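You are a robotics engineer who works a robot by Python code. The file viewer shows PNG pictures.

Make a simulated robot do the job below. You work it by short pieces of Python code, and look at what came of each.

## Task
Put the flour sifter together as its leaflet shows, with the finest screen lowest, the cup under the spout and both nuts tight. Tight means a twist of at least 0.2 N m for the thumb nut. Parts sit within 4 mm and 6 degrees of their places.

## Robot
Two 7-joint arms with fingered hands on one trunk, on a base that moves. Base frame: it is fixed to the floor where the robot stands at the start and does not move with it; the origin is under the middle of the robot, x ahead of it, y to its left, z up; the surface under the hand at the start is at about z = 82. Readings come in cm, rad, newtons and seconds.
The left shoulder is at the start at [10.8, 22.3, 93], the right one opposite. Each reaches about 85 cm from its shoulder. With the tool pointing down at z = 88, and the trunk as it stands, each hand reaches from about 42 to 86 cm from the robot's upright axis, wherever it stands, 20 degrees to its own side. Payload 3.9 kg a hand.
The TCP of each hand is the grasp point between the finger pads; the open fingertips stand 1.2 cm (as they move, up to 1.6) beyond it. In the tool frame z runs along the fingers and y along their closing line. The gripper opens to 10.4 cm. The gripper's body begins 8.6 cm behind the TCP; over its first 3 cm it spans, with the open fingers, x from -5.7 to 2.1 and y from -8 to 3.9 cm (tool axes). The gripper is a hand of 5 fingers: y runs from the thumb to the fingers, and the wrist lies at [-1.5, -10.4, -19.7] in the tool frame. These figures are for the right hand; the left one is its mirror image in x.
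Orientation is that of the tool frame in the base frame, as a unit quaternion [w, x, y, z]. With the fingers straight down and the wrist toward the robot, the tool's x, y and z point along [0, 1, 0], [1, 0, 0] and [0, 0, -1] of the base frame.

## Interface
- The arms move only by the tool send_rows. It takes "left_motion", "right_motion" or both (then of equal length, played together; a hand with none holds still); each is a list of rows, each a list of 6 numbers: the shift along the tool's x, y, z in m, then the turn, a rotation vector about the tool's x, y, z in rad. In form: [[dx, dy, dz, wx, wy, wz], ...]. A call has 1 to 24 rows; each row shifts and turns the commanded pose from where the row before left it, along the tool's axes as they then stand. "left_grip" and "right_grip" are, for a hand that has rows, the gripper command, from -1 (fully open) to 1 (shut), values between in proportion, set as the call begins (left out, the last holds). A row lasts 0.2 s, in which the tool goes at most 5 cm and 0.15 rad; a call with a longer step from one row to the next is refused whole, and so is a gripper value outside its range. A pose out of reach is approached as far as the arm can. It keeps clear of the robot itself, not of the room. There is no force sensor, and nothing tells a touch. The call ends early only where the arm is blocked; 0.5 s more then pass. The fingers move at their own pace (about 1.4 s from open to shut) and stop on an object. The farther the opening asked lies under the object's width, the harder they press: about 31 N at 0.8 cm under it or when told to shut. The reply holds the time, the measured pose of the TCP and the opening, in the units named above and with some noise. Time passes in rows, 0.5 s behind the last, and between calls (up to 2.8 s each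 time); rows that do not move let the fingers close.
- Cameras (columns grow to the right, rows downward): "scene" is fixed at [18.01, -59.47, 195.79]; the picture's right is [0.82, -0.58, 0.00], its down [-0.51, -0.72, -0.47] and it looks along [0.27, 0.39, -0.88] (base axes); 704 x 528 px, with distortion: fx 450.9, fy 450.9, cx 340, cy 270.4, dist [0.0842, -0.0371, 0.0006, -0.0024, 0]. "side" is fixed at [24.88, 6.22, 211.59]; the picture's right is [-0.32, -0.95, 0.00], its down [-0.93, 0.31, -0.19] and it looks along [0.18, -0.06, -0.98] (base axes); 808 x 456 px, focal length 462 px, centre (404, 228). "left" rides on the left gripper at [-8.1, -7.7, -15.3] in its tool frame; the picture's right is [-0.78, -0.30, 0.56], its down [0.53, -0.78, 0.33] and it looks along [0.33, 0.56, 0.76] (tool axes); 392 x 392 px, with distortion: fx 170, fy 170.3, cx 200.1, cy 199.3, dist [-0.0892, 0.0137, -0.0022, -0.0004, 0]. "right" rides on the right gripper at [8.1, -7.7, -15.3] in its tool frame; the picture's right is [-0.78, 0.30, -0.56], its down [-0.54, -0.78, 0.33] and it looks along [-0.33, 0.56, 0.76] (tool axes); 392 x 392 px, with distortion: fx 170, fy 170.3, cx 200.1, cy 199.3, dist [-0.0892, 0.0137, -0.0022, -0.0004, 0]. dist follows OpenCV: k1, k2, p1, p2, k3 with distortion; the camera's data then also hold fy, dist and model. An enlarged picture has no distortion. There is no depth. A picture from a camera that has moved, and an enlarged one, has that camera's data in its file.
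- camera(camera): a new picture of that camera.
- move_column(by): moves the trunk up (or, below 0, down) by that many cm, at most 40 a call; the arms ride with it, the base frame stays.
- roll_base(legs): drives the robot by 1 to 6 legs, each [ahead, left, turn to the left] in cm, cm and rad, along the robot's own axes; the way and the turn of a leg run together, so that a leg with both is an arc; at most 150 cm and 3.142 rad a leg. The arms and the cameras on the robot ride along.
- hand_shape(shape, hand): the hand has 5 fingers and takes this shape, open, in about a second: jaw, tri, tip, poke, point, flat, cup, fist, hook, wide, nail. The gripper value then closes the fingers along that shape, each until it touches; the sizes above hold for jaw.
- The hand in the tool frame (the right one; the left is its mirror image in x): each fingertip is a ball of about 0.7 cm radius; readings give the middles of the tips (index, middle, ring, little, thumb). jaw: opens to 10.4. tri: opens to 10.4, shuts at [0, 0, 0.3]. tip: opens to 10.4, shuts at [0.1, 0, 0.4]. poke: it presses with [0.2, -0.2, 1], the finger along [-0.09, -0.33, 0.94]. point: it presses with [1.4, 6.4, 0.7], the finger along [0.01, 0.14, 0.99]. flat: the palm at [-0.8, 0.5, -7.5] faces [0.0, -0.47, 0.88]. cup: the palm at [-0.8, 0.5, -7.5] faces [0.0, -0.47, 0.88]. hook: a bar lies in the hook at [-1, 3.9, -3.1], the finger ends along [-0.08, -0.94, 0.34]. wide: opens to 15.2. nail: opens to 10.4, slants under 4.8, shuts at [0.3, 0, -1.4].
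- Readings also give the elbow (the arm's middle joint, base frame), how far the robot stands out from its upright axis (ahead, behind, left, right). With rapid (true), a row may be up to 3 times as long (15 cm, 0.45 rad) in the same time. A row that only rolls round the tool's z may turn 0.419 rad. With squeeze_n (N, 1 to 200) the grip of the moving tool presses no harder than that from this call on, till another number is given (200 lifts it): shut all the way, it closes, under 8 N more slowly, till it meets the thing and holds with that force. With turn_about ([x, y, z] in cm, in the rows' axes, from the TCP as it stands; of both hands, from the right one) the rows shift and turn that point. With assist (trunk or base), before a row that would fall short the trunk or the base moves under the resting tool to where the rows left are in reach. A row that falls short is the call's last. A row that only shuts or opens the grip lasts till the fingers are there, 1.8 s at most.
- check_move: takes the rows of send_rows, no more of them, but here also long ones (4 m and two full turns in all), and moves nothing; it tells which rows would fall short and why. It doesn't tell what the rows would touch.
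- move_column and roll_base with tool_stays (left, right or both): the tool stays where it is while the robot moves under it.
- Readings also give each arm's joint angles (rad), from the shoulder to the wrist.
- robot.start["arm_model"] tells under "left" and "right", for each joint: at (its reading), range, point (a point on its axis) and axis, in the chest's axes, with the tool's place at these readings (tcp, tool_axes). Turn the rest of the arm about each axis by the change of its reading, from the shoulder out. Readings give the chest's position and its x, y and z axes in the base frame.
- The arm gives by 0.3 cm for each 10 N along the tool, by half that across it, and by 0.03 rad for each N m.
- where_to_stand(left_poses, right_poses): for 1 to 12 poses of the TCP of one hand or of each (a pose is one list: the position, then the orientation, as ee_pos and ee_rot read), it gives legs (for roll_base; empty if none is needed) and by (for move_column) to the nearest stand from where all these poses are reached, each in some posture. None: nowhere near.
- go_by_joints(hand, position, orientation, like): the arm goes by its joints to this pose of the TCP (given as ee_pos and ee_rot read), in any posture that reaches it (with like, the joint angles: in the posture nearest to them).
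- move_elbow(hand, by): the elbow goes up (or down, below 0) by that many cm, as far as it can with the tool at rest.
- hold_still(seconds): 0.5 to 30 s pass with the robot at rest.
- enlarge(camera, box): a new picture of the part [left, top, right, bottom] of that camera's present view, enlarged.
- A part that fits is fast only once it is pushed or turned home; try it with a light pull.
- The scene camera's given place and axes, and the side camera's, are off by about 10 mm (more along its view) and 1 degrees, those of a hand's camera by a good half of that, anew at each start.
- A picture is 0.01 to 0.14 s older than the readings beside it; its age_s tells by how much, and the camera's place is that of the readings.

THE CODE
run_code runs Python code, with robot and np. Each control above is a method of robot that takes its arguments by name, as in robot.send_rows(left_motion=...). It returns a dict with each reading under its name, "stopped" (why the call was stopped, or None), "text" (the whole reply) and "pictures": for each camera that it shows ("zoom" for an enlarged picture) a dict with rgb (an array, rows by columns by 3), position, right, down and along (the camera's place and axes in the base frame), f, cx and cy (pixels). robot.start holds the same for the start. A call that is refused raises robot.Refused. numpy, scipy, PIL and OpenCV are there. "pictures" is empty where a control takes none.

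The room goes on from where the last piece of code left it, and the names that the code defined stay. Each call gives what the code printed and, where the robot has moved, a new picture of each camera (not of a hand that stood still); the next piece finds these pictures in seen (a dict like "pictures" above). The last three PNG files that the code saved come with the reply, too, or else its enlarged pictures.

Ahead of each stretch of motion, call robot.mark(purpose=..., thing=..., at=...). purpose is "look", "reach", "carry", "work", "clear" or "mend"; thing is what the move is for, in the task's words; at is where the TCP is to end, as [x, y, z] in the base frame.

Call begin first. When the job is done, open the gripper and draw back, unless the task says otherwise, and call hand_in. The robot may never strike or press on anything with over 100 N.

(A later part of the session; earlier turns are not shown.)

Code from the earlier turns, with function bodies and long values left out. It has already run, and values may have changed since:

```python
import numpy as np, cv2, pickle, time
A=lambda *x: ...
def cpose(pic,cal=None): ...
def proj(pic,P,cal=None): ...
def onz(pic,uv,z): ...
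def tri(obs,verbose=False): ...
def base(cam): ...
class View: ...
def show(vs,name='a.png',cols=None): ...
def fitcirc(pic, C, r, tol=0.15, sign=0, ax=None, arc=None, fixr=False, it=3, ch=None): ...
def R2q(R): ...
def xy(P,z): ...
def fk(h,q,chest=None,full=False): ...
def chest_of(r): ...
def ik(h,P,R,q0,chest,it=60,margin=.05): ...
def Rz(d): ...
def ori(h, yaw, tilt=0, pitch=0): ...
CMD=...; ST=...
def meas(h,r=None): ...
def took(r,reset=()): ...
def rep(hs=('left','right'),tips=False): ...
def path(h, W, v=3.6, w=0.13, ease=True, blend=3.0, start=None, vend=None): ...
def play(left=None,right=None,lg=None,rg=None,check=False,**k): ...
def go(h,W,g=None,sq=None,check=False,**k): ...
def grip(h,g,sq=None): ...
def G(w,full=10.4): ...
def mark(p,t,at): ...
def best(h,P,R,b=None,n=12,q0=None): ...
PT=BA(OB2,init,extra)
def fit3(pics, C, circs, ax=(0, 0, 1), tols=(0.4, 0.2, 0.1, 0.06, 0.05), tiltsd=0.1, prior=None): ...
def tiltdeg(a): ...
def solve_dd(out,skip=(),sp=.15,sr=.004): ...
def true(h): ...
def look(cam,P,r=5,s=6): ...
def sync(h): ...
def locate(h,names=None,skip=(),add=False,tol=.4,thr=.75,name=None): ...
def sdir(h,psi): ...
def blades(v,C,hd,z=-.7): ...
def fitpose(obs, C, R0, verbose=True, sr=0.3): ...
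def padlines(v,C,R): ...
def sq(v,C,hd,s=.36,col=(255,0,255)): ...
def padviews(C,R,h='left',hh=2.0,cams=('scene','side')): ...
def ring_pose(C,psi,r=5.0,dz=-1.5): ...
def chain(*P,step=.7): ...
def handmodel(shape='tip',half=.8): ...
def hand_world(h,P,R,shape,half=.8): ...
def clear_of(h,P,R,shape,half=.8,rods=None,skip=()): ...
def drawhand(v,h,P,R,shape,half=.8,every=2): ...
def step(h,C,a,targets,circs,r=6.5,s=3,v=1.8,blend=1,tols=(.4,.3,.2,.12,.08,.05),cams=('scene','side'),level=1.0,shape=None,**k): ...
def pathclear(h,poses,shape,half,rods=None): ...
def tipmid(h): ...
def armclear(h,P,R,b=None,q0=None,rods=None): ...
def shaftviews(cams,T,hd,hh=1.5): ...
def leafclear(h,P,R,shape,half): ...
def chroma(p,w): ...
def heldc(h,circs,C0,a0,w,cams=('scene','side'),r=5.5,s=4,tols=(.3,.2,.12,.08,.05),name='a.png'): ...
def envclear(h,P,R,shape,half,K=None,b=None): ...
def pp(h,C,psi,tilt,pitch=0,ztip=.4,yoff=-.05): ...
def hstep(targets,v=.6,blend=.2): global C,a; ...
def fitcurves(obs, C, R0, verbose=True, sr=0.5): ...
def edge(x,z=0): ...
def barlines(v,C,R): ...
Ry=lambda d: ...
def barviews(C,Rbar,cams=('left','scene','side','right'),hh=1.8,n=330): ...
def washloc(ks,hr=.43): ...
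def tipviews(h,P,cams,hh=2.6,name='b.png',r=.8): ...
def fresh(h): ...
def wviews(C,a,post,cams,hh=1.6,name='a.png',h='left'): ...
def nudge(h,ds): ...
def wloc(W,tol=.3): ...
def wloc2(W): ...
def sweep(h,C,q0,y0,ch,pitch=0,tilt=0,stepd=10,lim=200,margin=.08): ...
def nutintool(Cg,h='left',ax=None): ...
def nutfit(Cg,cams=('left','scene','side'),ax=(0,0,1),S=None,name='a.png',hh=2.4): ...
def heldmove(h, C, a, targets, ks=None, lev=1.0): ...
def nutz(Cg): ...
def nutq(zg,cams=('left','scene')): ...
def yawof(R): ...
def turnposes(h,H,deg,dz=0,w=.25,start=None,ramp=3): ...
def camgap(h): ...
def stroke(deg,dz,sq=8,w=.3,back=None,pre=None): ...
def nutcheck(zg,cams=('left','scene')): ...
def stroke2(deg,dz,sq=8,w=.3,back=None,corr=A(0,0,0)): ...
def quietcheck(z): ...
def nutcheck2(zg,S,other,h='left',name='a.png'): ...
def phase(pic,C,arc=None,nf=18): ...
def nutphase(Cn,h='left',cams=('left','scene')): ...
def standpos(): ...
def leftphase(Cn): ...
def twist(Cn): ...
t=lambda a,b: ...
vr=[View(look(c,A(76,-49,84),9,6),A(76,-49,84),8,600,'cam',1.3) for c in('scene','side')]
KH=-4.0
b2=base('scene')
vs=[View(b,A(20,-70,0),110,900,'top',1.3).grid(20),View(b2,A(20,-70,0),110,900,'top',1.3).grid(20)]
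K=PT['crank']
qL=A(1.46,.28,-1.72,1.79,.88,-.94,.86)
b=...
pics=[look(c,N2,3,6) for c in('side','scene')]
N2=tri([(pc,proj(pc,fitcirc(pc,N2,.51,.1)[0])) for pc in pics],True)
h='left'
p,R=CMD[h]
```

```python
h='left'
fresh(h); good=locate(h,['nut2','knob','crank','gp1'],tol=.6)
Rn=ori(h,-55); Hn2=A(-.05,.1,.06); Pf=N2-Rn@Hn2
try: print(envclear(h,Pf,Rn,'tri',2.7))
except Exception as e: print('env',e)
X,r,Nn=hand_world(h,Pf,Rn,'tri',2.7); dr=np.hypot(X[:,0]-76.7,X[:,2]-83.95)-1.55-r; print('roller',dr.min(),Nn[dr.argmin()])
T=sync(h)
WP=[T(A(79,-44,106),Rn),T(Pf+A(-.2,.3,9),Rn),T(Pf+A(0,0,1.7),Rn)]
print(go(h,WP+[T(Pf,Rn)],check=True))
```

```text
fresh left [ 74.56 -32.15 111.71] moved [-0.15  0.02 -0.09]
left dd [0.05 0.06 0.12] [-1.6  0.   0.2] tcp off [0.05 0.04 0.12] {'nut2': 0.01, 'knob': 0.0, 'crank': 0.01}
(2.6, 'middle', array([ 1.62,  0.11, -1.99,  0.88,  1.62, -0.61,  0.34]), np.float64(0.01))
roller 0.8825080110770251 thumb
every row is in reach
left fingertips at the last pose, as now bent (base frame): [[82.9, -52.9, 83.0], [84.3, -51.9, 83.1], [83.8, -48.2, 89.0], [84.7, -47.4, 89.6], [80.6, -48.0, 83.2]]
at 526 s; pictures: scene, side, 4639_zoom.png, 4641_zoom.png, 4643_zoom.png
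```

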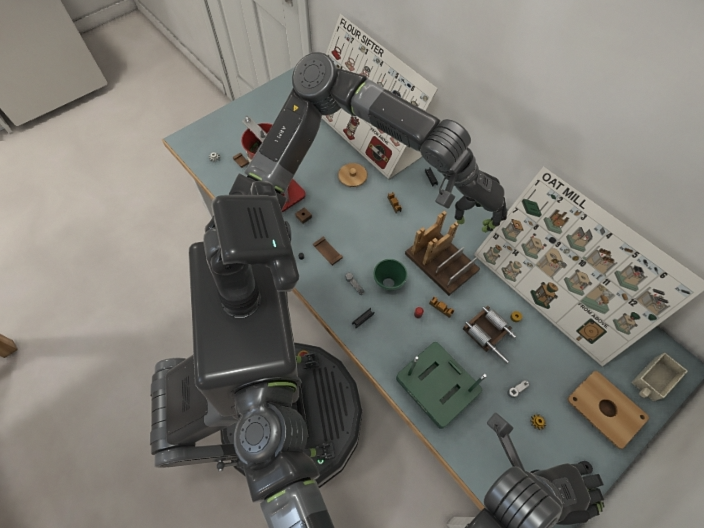

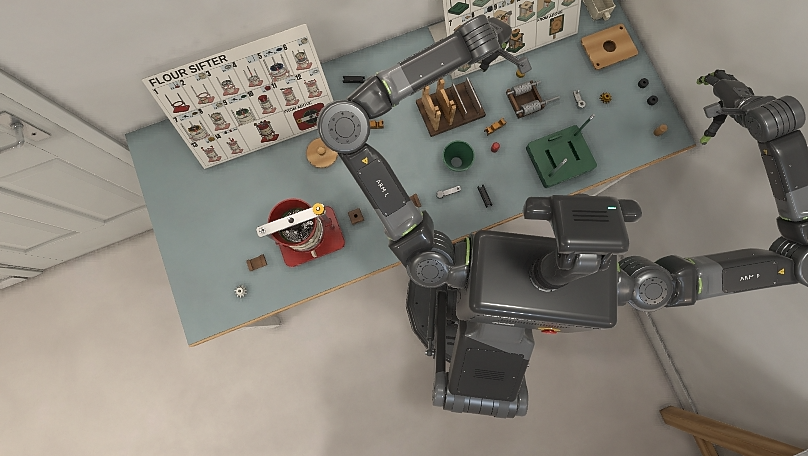

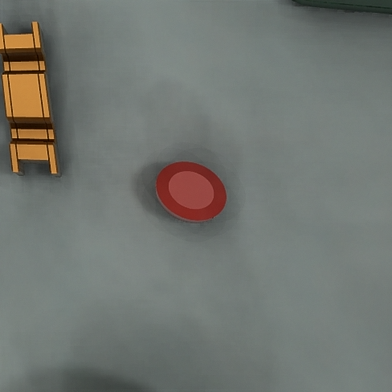

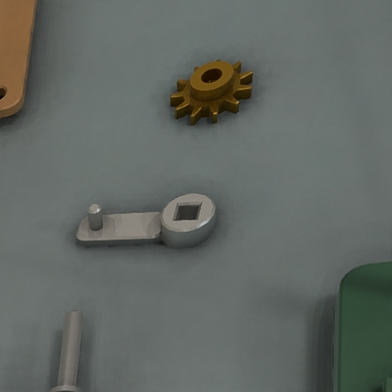

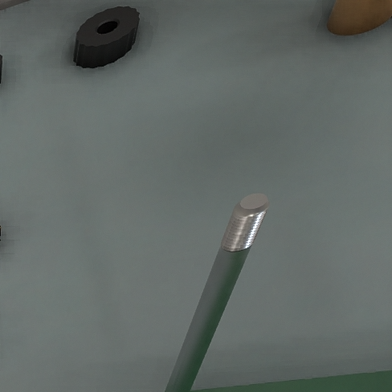

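```python
h='left'
Rn=ori(h,-65); Pf=N2-Rn@Hn2
print(envclear(h,Pf,Rn,'tri',2.7))
WP=[T(A(79,-44,106),ori(h,-60)),T(Pf+A(-.2,.3,9),Rn),T(Pf+A(0,0,1.6),Rn)]
print(go(h,WP+[T(Pf,Rn)],check=True)[:40])
go(h,WP,v=3.4); rep([h],True); fresh(h)
def nutloc(N):
    pic=look('left',N,4,6); pic.pop('dd',None); bb=None
    for dx in(-.3,0,.3):
        for dy in(-.3,0,.3):
            f=fitcirc(pic,N+A(dx,dy,0),1.319,.16)
            if abs(f[1]-1.319)<.04 and (bb is None or f[3]-f[2]*5>bb[3]-bb[2]*5): bb=f
    p,R=meas('left'); a=R.T@(cpose(pic)[0]-p); b=R.T@(bb[0]-p); Hs=a+(b-a)*1.319/bb[1]
    PT['_n']=N; solve_dd({'_n':(pic,proj(pic,bb[0]),.02)}); p,R=true('left'); Hc=R.T@(N-p)
    print('in tool',np.round(Hc,2),'by size',np.round(Hs,2),round(bb[3],2)); return Hc,Hs
Hc,Hs=nutloc(N2)
def ballviews(h,N,cams,idx=(0,1,4),hh=4,r=1.35):
    v=tipviews(h,N,cams,hh,'a.png',r); p,R=true(h); tp=p+A(ST['r'][h+'_fingertips'])[list(idx)]@R.T
    for vv in v:
        for t,i in zip(tp,idx): vv.circ(t,.82 if i==4 else .7,(255,255,0),ax=t-cpose(vv.pic)[0],dots=16)
    show(v,'a.png'); return v
v=ballviews(h,N2,('left','scene','right'))
```

```text
(2.8, 'little', array([ 1.57,  0.12, -1.88,  0.8 ,  1.78, -0.65, -0.05]), np.float64(0.03))
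every row is in reach
left fingertips at
left [ 82.06 -50.2   85.1 ] err [0.02 0.08 0.37] [-3.1 -2.4 -0.5] w 3.9 q [ 1.6   0.15 -1.86  0.87  1.73 -0.67  0.01] elbow [ 65. -14. 112.]
  tips [[-0.88, 2.59, 0.43], [0.83, 2.59, 0.24], [2.49, -0.76, -5.56], [3.68, -0.77, -6.17], [0.07, -2.69, 0.2]]
t 529.4 base [21.81, -21.48, -0.442] chest [21.02, -21.63, 114.01]
fresh left [ 82.04 -50.29  84.94] moved [-0.02 -0.09 -0.16]
left dd [-0.01  0.03 -0.02] [0.4 0.3 0.2] tcp off [-0.02  0.04 -0.02] {'_n': 0.0}
in tool [0.01 0.12 1.73] by size [0.04 0.16 1.81] 0.79
tips rel [[0.23, -2.61, 1.3], [-1.13, 2.58, 1.53]]
at 529 s; pictures: scene, left, side, a.png
```

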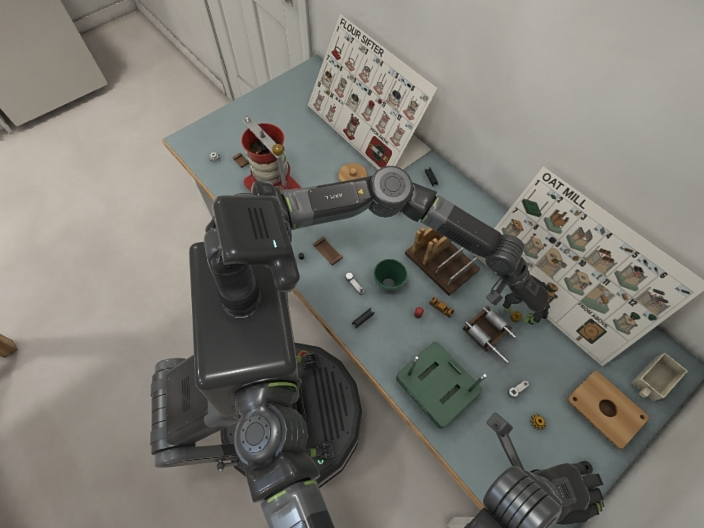

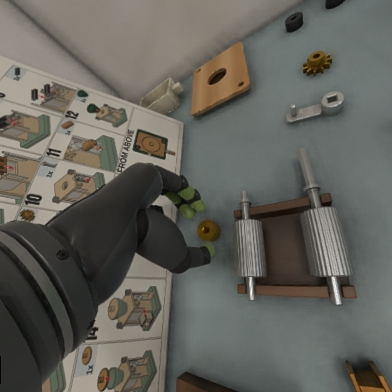

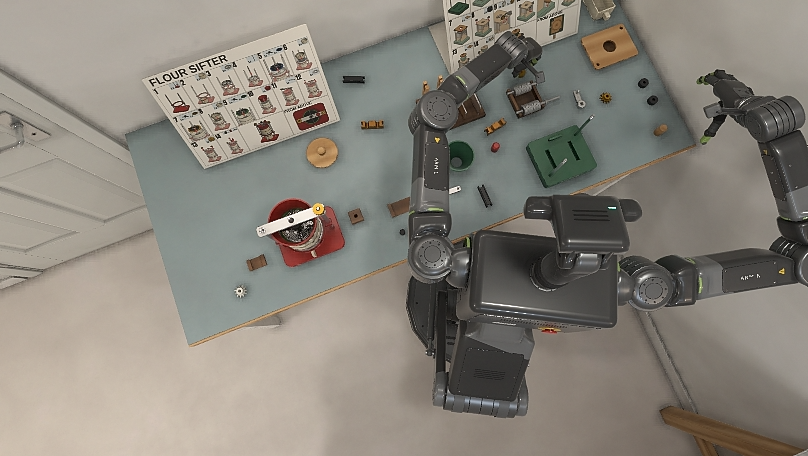

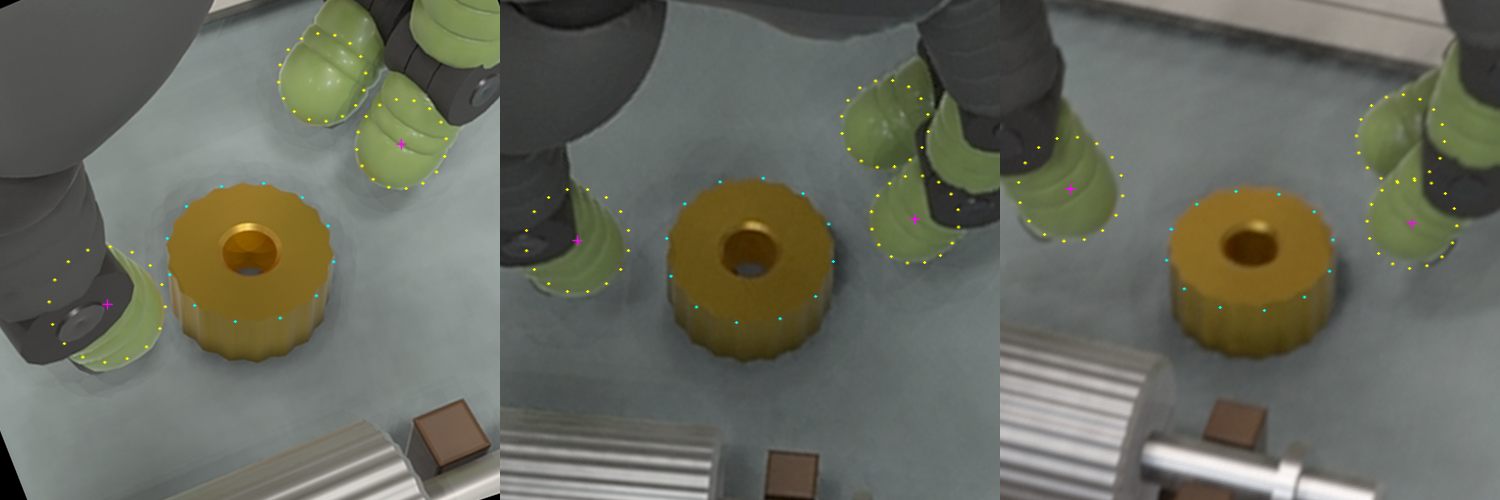

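```python
h='left'
p,R=CMD[h]; dv=R@(A(.02,.13,1.76)-A(-.05,.06,.03))
go(h,[(p+dv,R)],v=.8); rep([h],True); fresh(h); Hc,Hs=nutloc(N2)
v=ballviews(h,N2,('left','scene'))
```

```text
left [ 82.23 -50.06  83.29] err [0.1  0.26 0.29] [-3.1 -2.4 -0.5] w 3.9 q [ 1.57  0.13 -1.88  0.82  1.76 -0.64 -0.03] elbow [ 65. -14. 111.]
  tips [[-0.88, 2.59, 0.43], [0.83, 2.59, 0.24], [2.49, -0.76, -5.56], [3.68, -0.77, -6.17], [0.07, -2.69, 0.2]]
t 530.8 base [21.81, -21.48, -0.442] chest [21.0, -21.74, 114.14]
fresh left [ 82.19 -50.1   83.29] moved [-0.04 -0.04  0.  ]
left dd [-0.   -0.07  0.02] [-0.8 -0.1 -0.5] tcp off [-0.   -0.09  0.02] {'_n': 0.0}
in tool [-0.16  0.11  0.13] by size [-0.14  0.13  0.16] 1.0
tips rel [[0.39, -2.55, -0.3], [-0.96, 2.64, -0.08]]
at 531 s; pictures: scene, left, side, a.png
```

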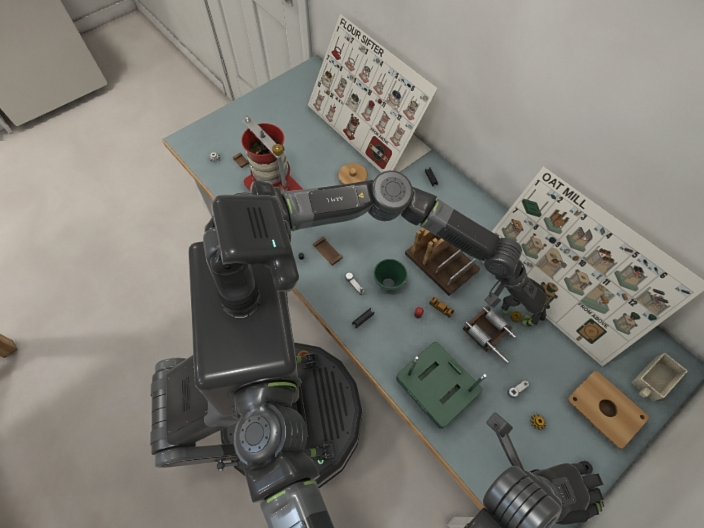

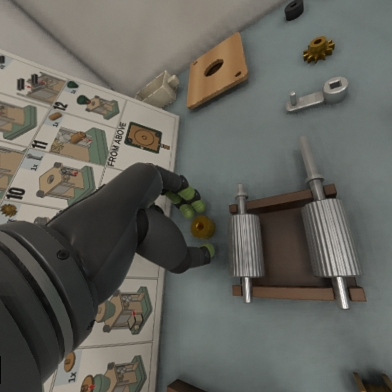

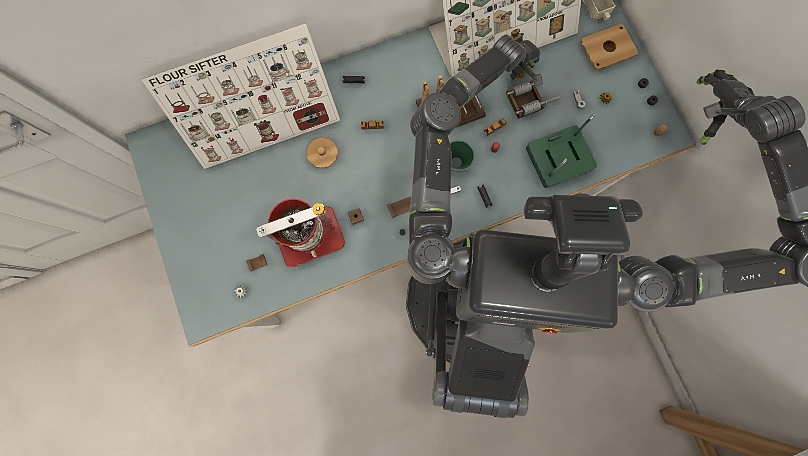

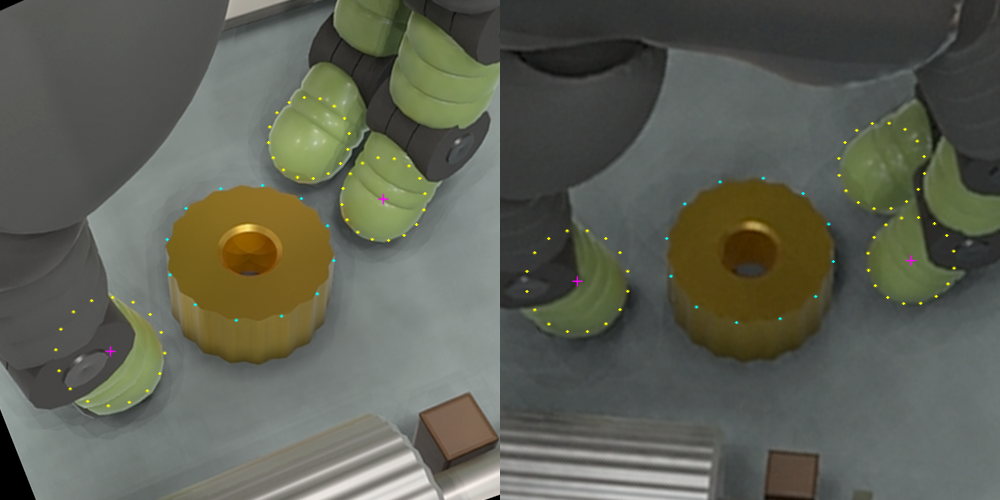

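```python
h='left'
p,R=CMD[h]; p=p+R@A(-.09,.04,.11)
play(left=[(p,R)])
grip(h,1,8); rep([h],True)
mark('carry','second thumb nut',PT['postL']+A(0,0,.2))
play(left=[(p+A(0,0,z),R) for z in (.4,1.2,2.2)]); rep([h],True); fresh(h)
p,R=meas(h); Cg=p+R@A(-.07,.05,.05)
pic=look(h,Cg,4,6); pic.pop('dd',None)
C,a,q=fit3([pic],Cg,[(0,.515),(0,1.319),(-1.28,1.319,'near')],tols=(.15,.1,.06,.05),tiltsd=.1,prior=.3); print(R.T@(C-p),tiltdeg(a),q)
H0=R.T@(C-p)
vs=[View(x,C,2.8,600,'cam',1.4).circ(C,1.32,ax=a,dots=18).circ(C,.515,ax=a,dots=8).circ(C-1.28*a,1.32,(255,0,255),ax=a,dots=18) for x in (pic,look('scene',C,4,6))]; show(vs,'a.png')
```

```text
left [ 82.12 -50.24  83.28] err [0.05 0.15 0.39] [-3.1 -2.4 -0.5] w 1.95 q [ 1.57  0.13 -1.88  0.82  1.76 -0.64 -0.03] elbow [ 64. -15. 111.]
  tips [[-0.88, 1.43, 0.39], [0.78, 1.49, 0.44], [2.49, -0.76, -5.56], [3.68, -0.77, -6.17], [0.0, -2.24, 0.37]]
t 532.6 base [21.81, -21.48, -0.442] chest [21.01, -21.75, 114.14]
left [ 82.13 -50.31  85.48] err [0.06 0.08 0.39] [-3.1 -2.4 -0.5] w 1.89 q [ 1.61  0.14 -1.87  0.86  1.75 -0.67 -0.  ] elbow [ 65. -14. 113.]
  tips [[-0.88, 1.43, 0.39], [0.89, 1.6, 0.32], [2.51, -0.59, -6.43], [3.65, -0.61, -6.93], [0.0, -1.98, 0.31]]
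t 533.8 base [21.81, -21.48, -0.442] chest [21.01, -21.75, 114.14]
fresh left [ 82.12 -50.3   85.22] moved [-0.01  0.01 -0.26]
[-0.064 -0.064 -0.041] [-0.39 -2.18] [0.74, 0.86, 0.33]
at 534 s; pictures: scene, left, side, a.png
```

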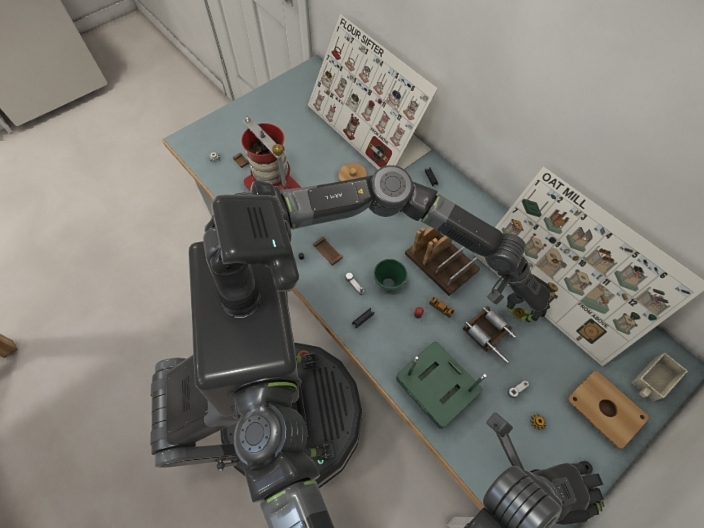

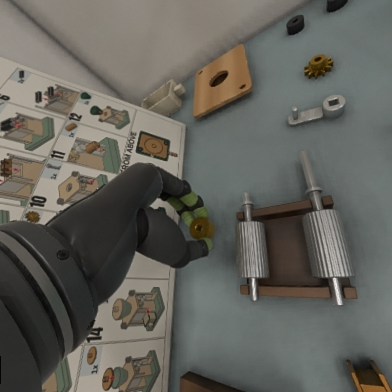

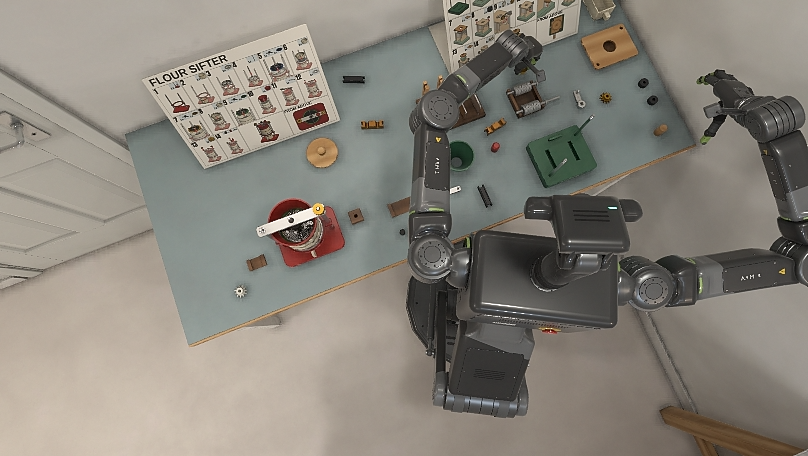

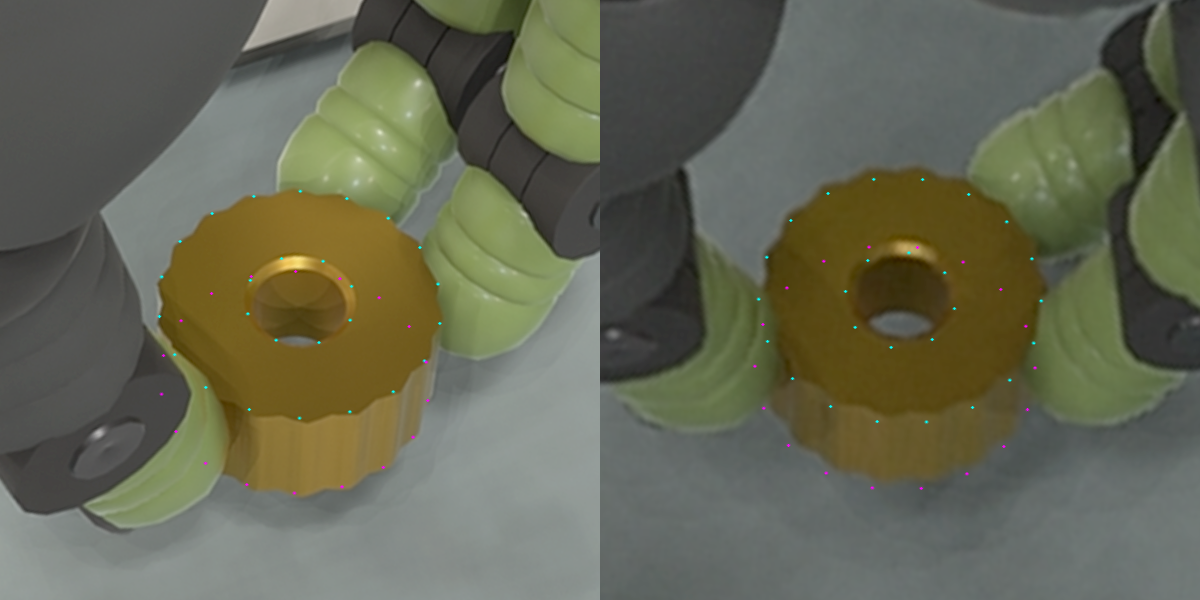

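```python
H0L=H0.copy()
K=PT['crank']; print(PT['gp1'])
rods={'gp1':(A(58,-57.3,98.3),.5),'gp2':(A(48.5,-45.7,98.3),.5)}
Rk=ori('right',-100); Hk=A(.03,.0,-.05); Pk=K-Rk@Hk
CMD['right']=meas('right'); pr,Rr=CMD['right']
WR=[(A(58,-72,108),ori('right',-60)),(A(66.5,-65.5,101),ori('right',-93)),(Pk+A(.2,0,8),Rk),(Pk+A(0,0,1.6),Rk)]
PR=path('right',WR+[(Pk,Rk)],v=3.4,w=.14)
pl,Rl=CMD['left']
WL=[(pl+A(-.5,1,10),Rl),(A(77,-40,106),ori('left',-58)),(A(71,-21,112),ori('left',-50))]
PL=path('left',WL,v=3.6); print(len(PL),len(PR))
q=A(ST['r']['right_joint angles']); ch=chest_of(ST['r'])
for i,(P,R) in enumerate(PR):
    q,ep,er,pts=ik('right',P,R,q,ch); fa=pts[3]+(pts[5]-pts[3])*np.linspace(0,1,20)[:,None]
    dfa=min(np.hypot(np.linalg.norm(fa[:,:2]-t[:2],axis=1),np.maximum(fa[:,2]-t[2],0)).min() for t,_ in rods.values())-5.5
    X,r,_=hand_world('right',P,R,'tri',2.5); Xl,rl,_=hand_world('left',*PL[min(i,len(PL)-1)],'tri',1.7)
    dl=(np.linalg.norm(X[:,None]-Xl[None],axis=2)-r[:,None]-rl[None]).min()
    if i%2==0 or i==len(PR)-1: print(i,np.round(P),clear_of('right',P,R,'tri',2.5,rods),'forearm %.1f left %.1f'%(dfa,dl),round(ep,2),np.round(pts[3]))
print(play(left=PL,right=PR,check=True))
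for b in [(8,8,0),(8,11,0),(10,13,0)]:
    print(b,best('right',A(53.6,24.4,106.2),ori('right',-7),b,8,A(2,.2,-1.6,1.3,-1.7,1.3,-2)),best('right',A(62,-34.5,84.5),ori('right',0),b,8,A(1.5,.8,-1.6,1.3,-1.7,1.3,-2)))
```

```text
[ 57.895 -57.237  98.223]
15 16
0 [ 48. -76. 109.] {'gp1': (21.2, 'index'), 'gp2': (29.2, 'thumb')} forearm 33.5 left 33.3 0.0 [ 10. -76. 118.]
2 [ 52. -74. 108.] {'gp1': (18.2, 'thumb'), 'gp2': (27.1, 'thumb')} forearm 29.4 left 25.4 0.0 [ 16. -76. 119.]
4 [ 57. -72. 108.] {'gp1': (14.8, 'thumb'), 'gp2': (25.7, 'thumb')} forearm 25.7 left 17.8 0.0 [ 23. -75. 121.]
6 [ 61. -69. 105.] {'gp1': (10.6, 'thumb'), 'gp2': (23.6, 'thumb')} forearm 21.2 left 15.5 0.0 [ 29. -72. 121.]
8 [ 66. -66. 102.] {'gp1': (9.0, 'thumb'), 'gp2': (23.1, 'thumb')} forearm 17.5 left 13.9 0.0 [ 36. -68. 120.]
10 [ 67. -65.  96.] {'gp1': (7.2, 'little'), 'gp2': (20.2, 'wrist')} forearm 12.3 left 15.7 0.0 [ 39. -66. 117.]
12 [ 67. -64.  89.] {'gp1': (4.2, 'palm'), 'gp2': (16.5, 'wrist')} forearm 6.6 left 20.6 0.0 [ 40. -65. 114.]
14 [ 67. -64.  84.] {'gp1': (3.8, 'palm'), 'gp2': (14.5, 'wrist')} forearm 2.3 left 24.6 0.0 [ 40. -65. 111.]
15 [ 67. -64.  83.] {'gp1': (3.8, 'palm'), 'gp2': (14.3, 'wrist')} forearm 1.7 left 24.9 0.01 [ 40. -65. 111.]
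every row is in reach
left fingertips at the last pose, as now bent (base frame): [[71.3, -22.6, 111.8], [72.8, -21.5, 111.8], [72.6, -18.8, 118.6], [73.5, -18.0, 119.1], [69.8, -19.3, 111.9]]
right fingertips at the last pose, as now bent (base frame): [[65.8, -70.9, 84.2], [64.1, -70.7, 84.2], [62.4, -70.4, 84.5], [60.9, -69.7, 86.6], [67.6, -56.1, 84.2]]
(8, 8, 0) (0.19, array([ 2.09, -0.21, -1.67,  1.34, -1.74,  1.55, -1.47]), array([ 40.,  -6., 127.])) (0.48, array([ 1.69,  1.23, -1.95,  1.61, -1.94,  0.68, -2.53]), array([ 24., -45., 114.]))
(8, 11, 0) (0.28, array([ 2.09, -0.12, -1.67,  1.46, -1.75,  1.55, -1.44]), array([ 40.,  -6., 128.])) (0.33, array([ 1.7 ,  1.25, -1.96,  1.54, -1.84,  0.64, -2.67]), array([ 24., -42., 114.]))
(10, 13, 0) (0.35, array([ 2.11, -0.05, -1.66,  1.59, -1.73,  1.57, -1.38]), array([ 42.,  -6., 128.])) (0.27, array([ 1.73,  1.32, -1.99,  1.57, -1.81,  0.63, -2.73]), array([ 23., -41., 114.]))
at 534 s; pictures: scene, side
```

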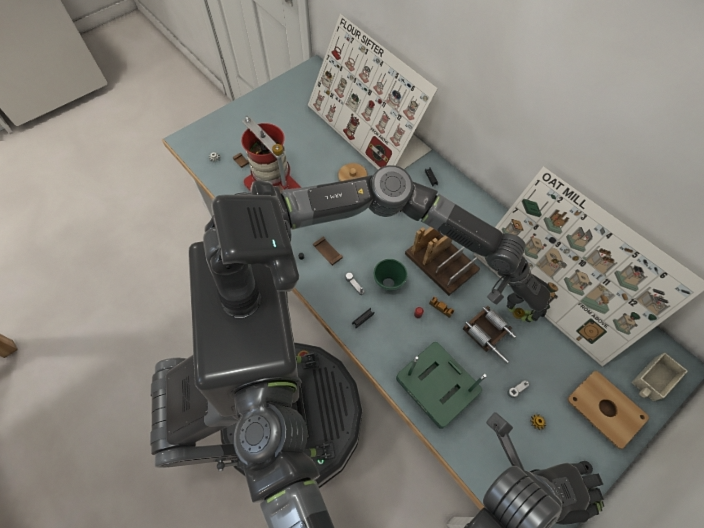

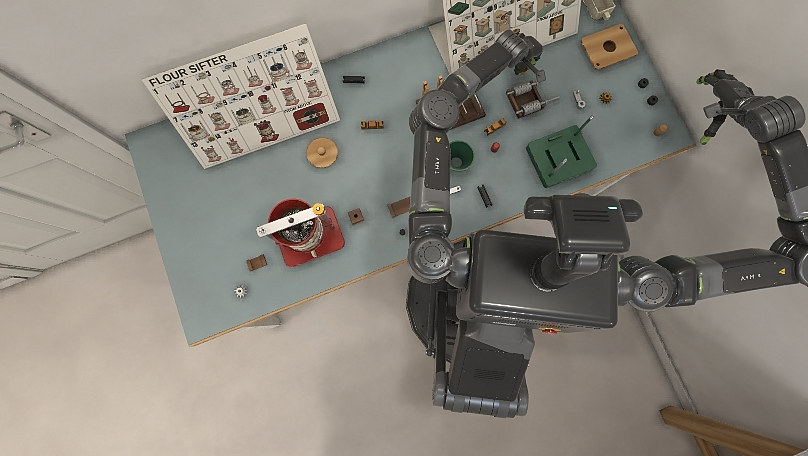

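```python
mark('reach','crank',Pk)
took(robot.hand_shape(shape='tri',hand='right'),('right',))
PR=path('right',WR[:-1]+[(Pk+A(0,0,1.9),Rk)],v=3.4,w=.14)
play(left=PL,right=PR,rg=G(3.5)); rep(tips=True)
def postgap():
    r=ST['r']; P,T,pts,axs=fk('right',A(r['right_joint angles']),chest_of(r),True); fa=pts[3]+(pts[5]-pts[3])*np.linspace(0,1,40)[:,None]; t=rods['gp1'][0]
    return np.hypot(np.linalg.norm(fa[:,:2]-t[:2],axis=1),np.maximum(fa[:,2]-t[2],0)).min()
print('forearm axis to post',postgap())
h='right'; fresh(h); good=locate(h,['crank','knob'],tol=.6)
v=ballviews(h,K,('right','scene','side'),hh=4.5,r=1.01)
```

```text
left [ 71.14 -20.77 112.32] err [0.14 0.23 0.32] [-3.8 -1.4 -4. ] w 1.73 q [ 2.45  1.06 -1.93  2.    1.76 -1.16  0.52] elbow [ 57.  16. 126.]
  tips [[-0.88, 1.43, 0.39], [0.89, 1.6, 0.32], [2.47, -0.43, -6.61], [3.73, -0.55, -7.01], [0.09, -1.97, 0.34]]
right [ 66.6  -63.5   85.39] err [-0.01  0.12  0.05] [-2.   0.2  0.3] w 3.4 q [ 1.67  0.33 -1.91  1.27 -1.95  1.68 -0.86] elbow [ 40. -65. 114.]
  tips [[0.93, 2.39, 0.43], [-0.86, 2.47, 0.39], [-2.38, -0.71, -5.55], [-3.6, -0.85, -6.21], [-0.03, -2.54, 0.43]]
t 539.1 base [21.81, -21.48, -0.442] chest [21.23, -21.49, 113.96]
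forearm axis to post 9.465281266922407
fresh right [ 66.42 -63.57  85.38] moved [-0.18 -0.07 -0.01]
right NOT LOCATED
tips rel [[0.28, -2.46, 1.46], [0.2, 2.56, 1.45]]
at 539 s; pictures: scene, right, left, side, a.png
```

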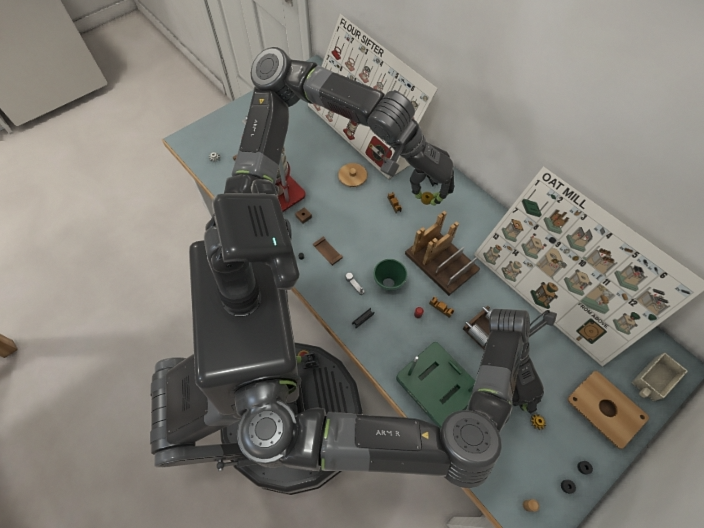

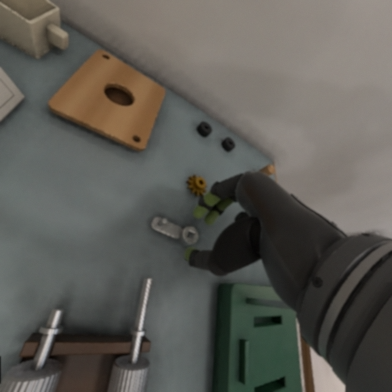

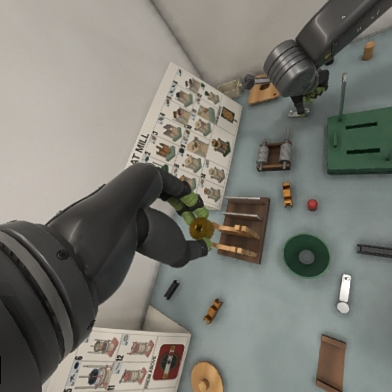

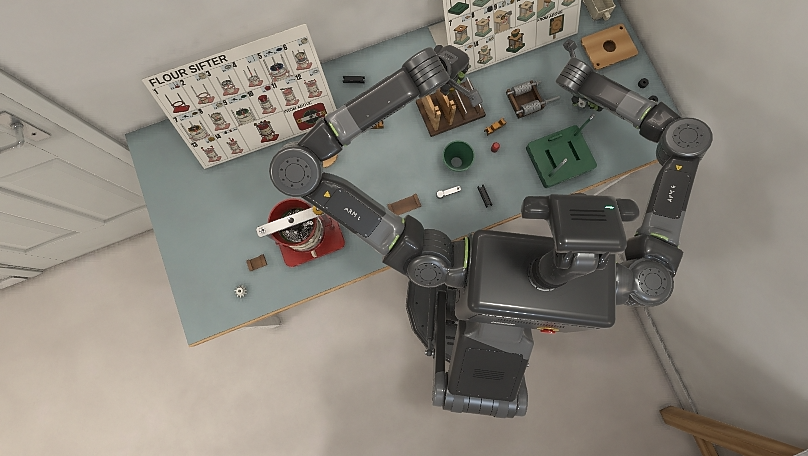

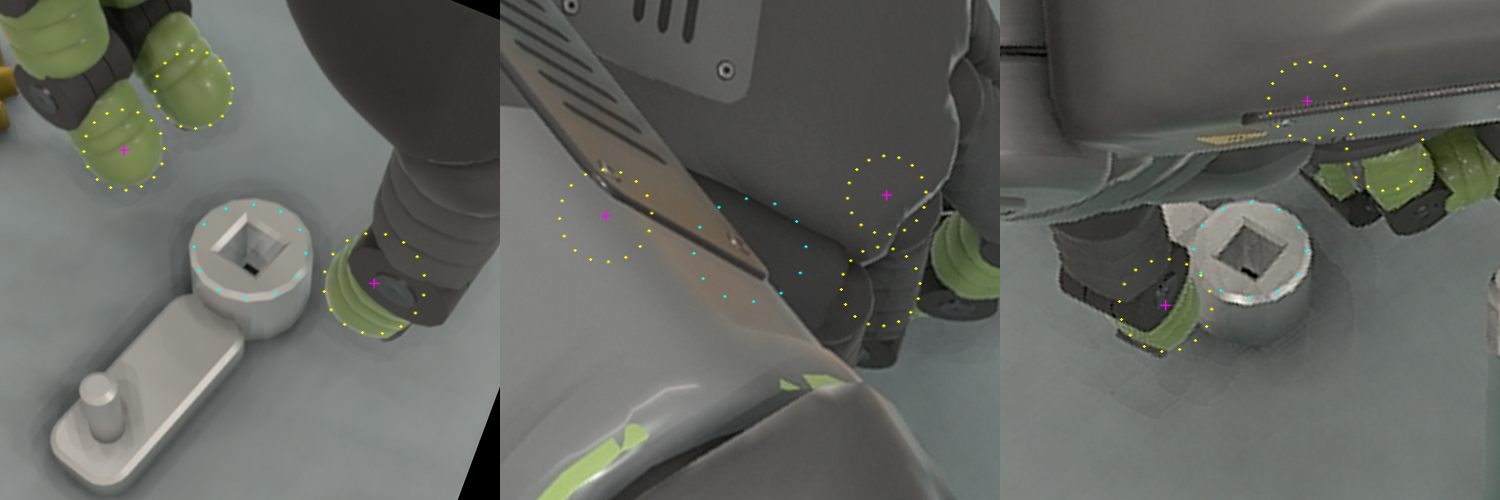

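```python
h='right'
CM={'c1':A(-.51,-.51,0),'c2':A(-.51,.51,0),'c3':A(.51,.51,0),'c4':A(.51,-.51,0),'pin':A(4.0,0,.72)}
for k,x in CM.items(): PT['_'+k]=K+Rz(KH)@x
vk=View(look(h,K+A(2,0,0),5,6),K+A(1.6,0,0),3.2,900,'cam',1.3)
for k in CM: vk.mark(PT['_'+k]); print(k,vk.uv(PT['_'+k]))
show([vk],'a.png')
```

```text
c1 [580.896 221.299]
c2 [685.126 299.453]
c3 [593.068 386.743]
c4 [488.506 305.807]
pin [190.485 616.546]
at 539 s; pictures: a.png
```

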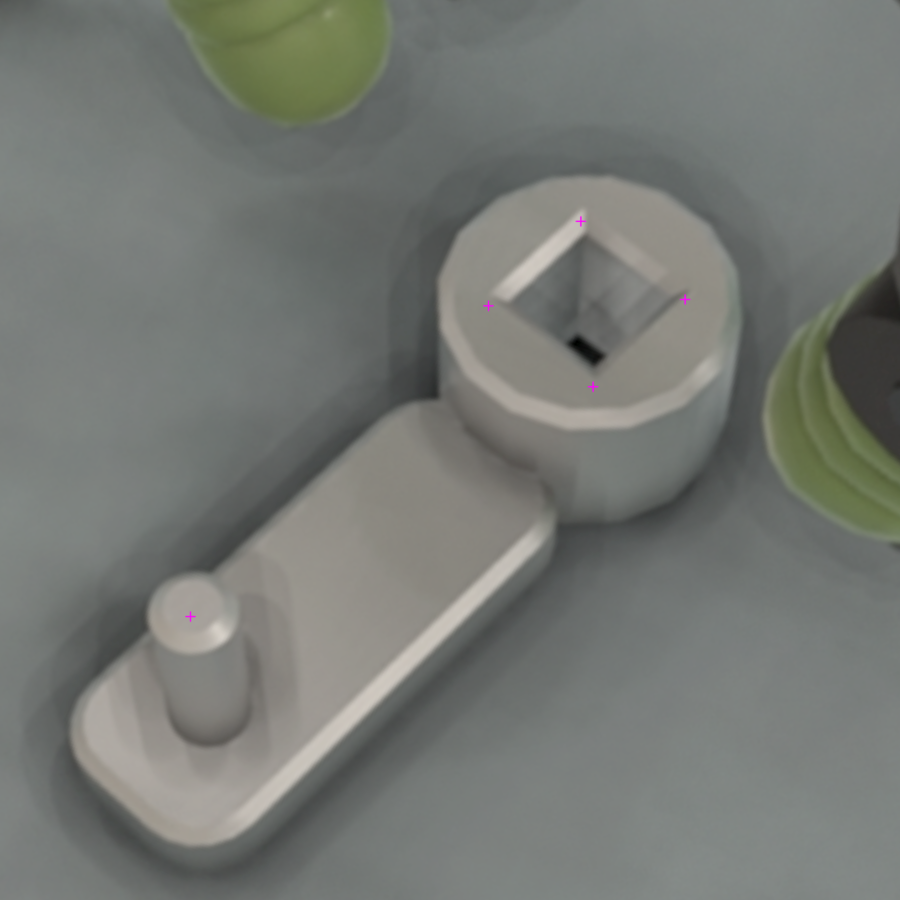

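```python
h='right'
picks={'c1':(586,208),'c2':(690,287),'c3':(596,375),'c4':(491,294),'pin':(191,604)}
solve_dd({'_'+k:vk.obs(uv)+(.02,) for k,uv in picks.items()})
p,R=true(h); Hc=R.T@(K-p); print('hub in tool',Hc)
pm,Rm=CMD[h]; dv=R@(Hc-A(.02,.03,-.08)); print(dv)
go(h,[(pm+dv,Rm)],v=.8); rep([h],True); print(postgap()); fresh(h)
vk=View(look(h,K+A(2,0,0),5,6),K+A(1.6,0,0),3.6,900,'cam',1.3)
for k in CM: vk.mark(PT['_'+k]); print(k,vk.uv(PT['_'+k]))
p,R=true(h); tp=p+A(ST['r'][h+'_fingertips'])[[0,1,4]]@R.T
vs_=View(look('side',K,5,6),K,3.6,900,'cam',1.3)
for t,r in zip(tp,(.7,.7,.82)): vs_.circ(t,r,(255,255,0),ax=t-cpose(vs_.pic)[0],dots=16)
show([vk,vs_],'a.png')
```

```text
right dd [ 0.01  0.01 -0.11] [ 0.4 -0.8  1.3] tcp off [ 0.03 -0.   -0.12] {'_c1': 0.01, '_c2': 0.01, '_c3': 0.01, '_c4': 0.01, '_pin': 0.01}
hub in tool [0.191 0.021 1.763]
[ 0.169 -0.022 -1.843]
right [ 66.75 -63.37  83.52] err [-0.02  0.27  0.02] [-1.8  2.2 -1.7] w 3.4 q [ 1.64  0.31 -1.92  1.24 -1.96  1.66 -0.86] elbow [ 41. -64. 113.]
  tips [[0.93, 2.39, 0.43], [-0.86, 2.47, 0.39], [-2.38, -0.71, -5.55], [-3.6, -0.85, -6.21], [-0.03, -2.54, 0.43]]
t 540.2 base [21.81, -21.48, -0.442] chest [21.26, -21.47, 113.96]
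7.997725556953774
fresh right [ 66.52 -63.43  83.59] moved [-0.23 -0.06  0.07]
c1 [566.211 255.416]
c2 [658.45  321.919]
c3 [577.117 396.131]
c4 [484.543 326.859]
pin [216.532 587.394]
at 540 s; pictures: scene, right, side, a.png
```

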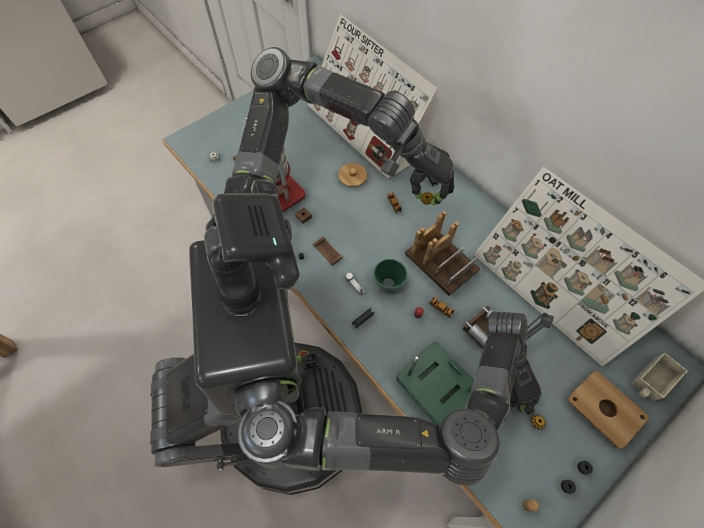

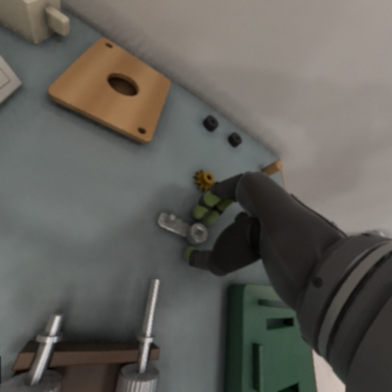

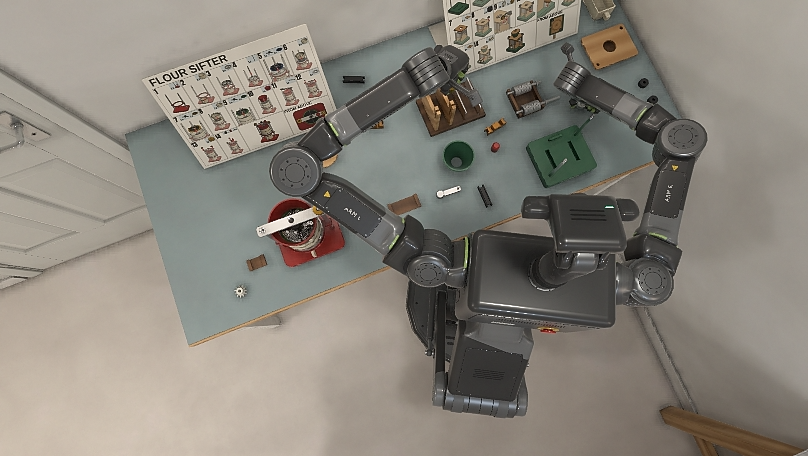

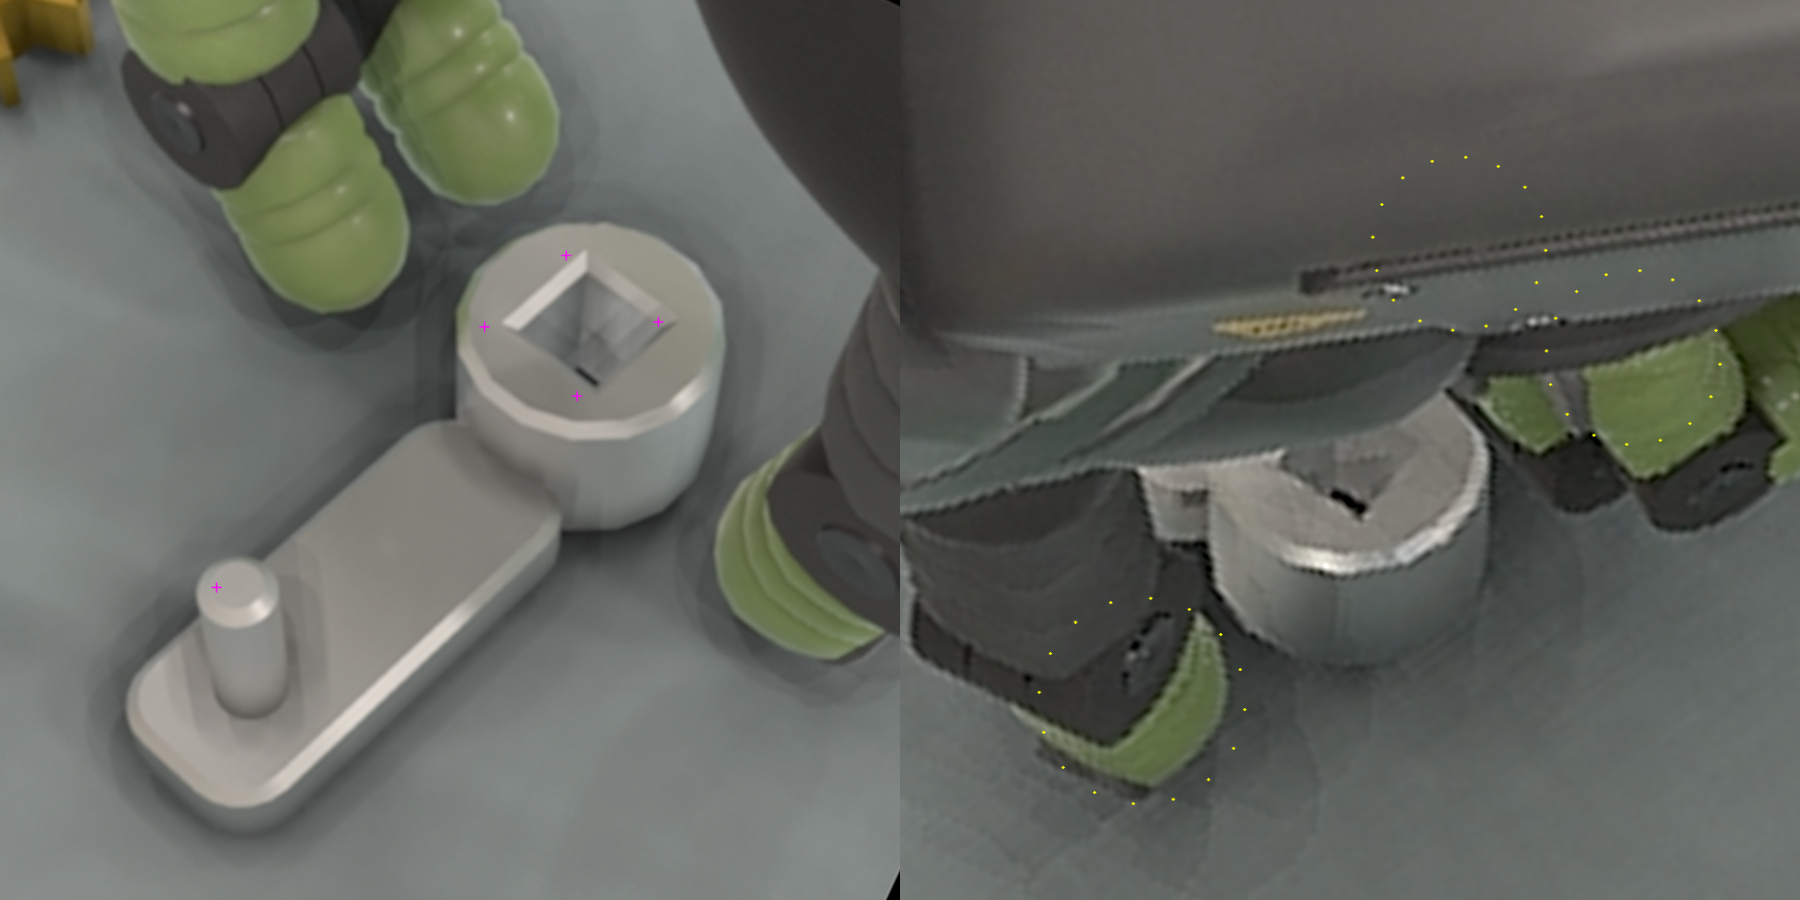

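```python
picks={'c1':(586,249),'c2':(679,320),'c3':(599,390),'c4':(503,323),'pin':(237,584)}
solve_dd({'_'+k:vk.obs(uv)+(.02,) for k,uv in picks.items()})
p,R=true(h); Hc=R.T@(K-p); print('hub in tool',Hc)
tp=p+A(ST['r'][h+'_fingertips'])[[0,1,4]]@R.T
vs_=View(look('side',K,5,6),K,3.6,900,'cam',1.3)
for t,r in zip(tp,(.7,.7,.82)): vs_.circ(t,r,(255,255,0),ax=t-cpose(vs_.pic)[0],dots=16)
print(vs_.ex,vs_.ey); show([vs_],'a.png')
```

```text
right dd [ 0.06 -0.12 -0.07] [-0.6 -1.3  0.9] tcp off [ 0.09 -0.13 -0.08] {'_c1': 0.01, '_c2': 0.02, '_c3': 0.02, '_c4': 0.01, '_pin': 0.0}
hub in tool [0.037 0.056 0.023]
[-0.855 -0.518  0.   ] [-0.437  0.721 -0.538]
at 540 s; pictures: a.png
```

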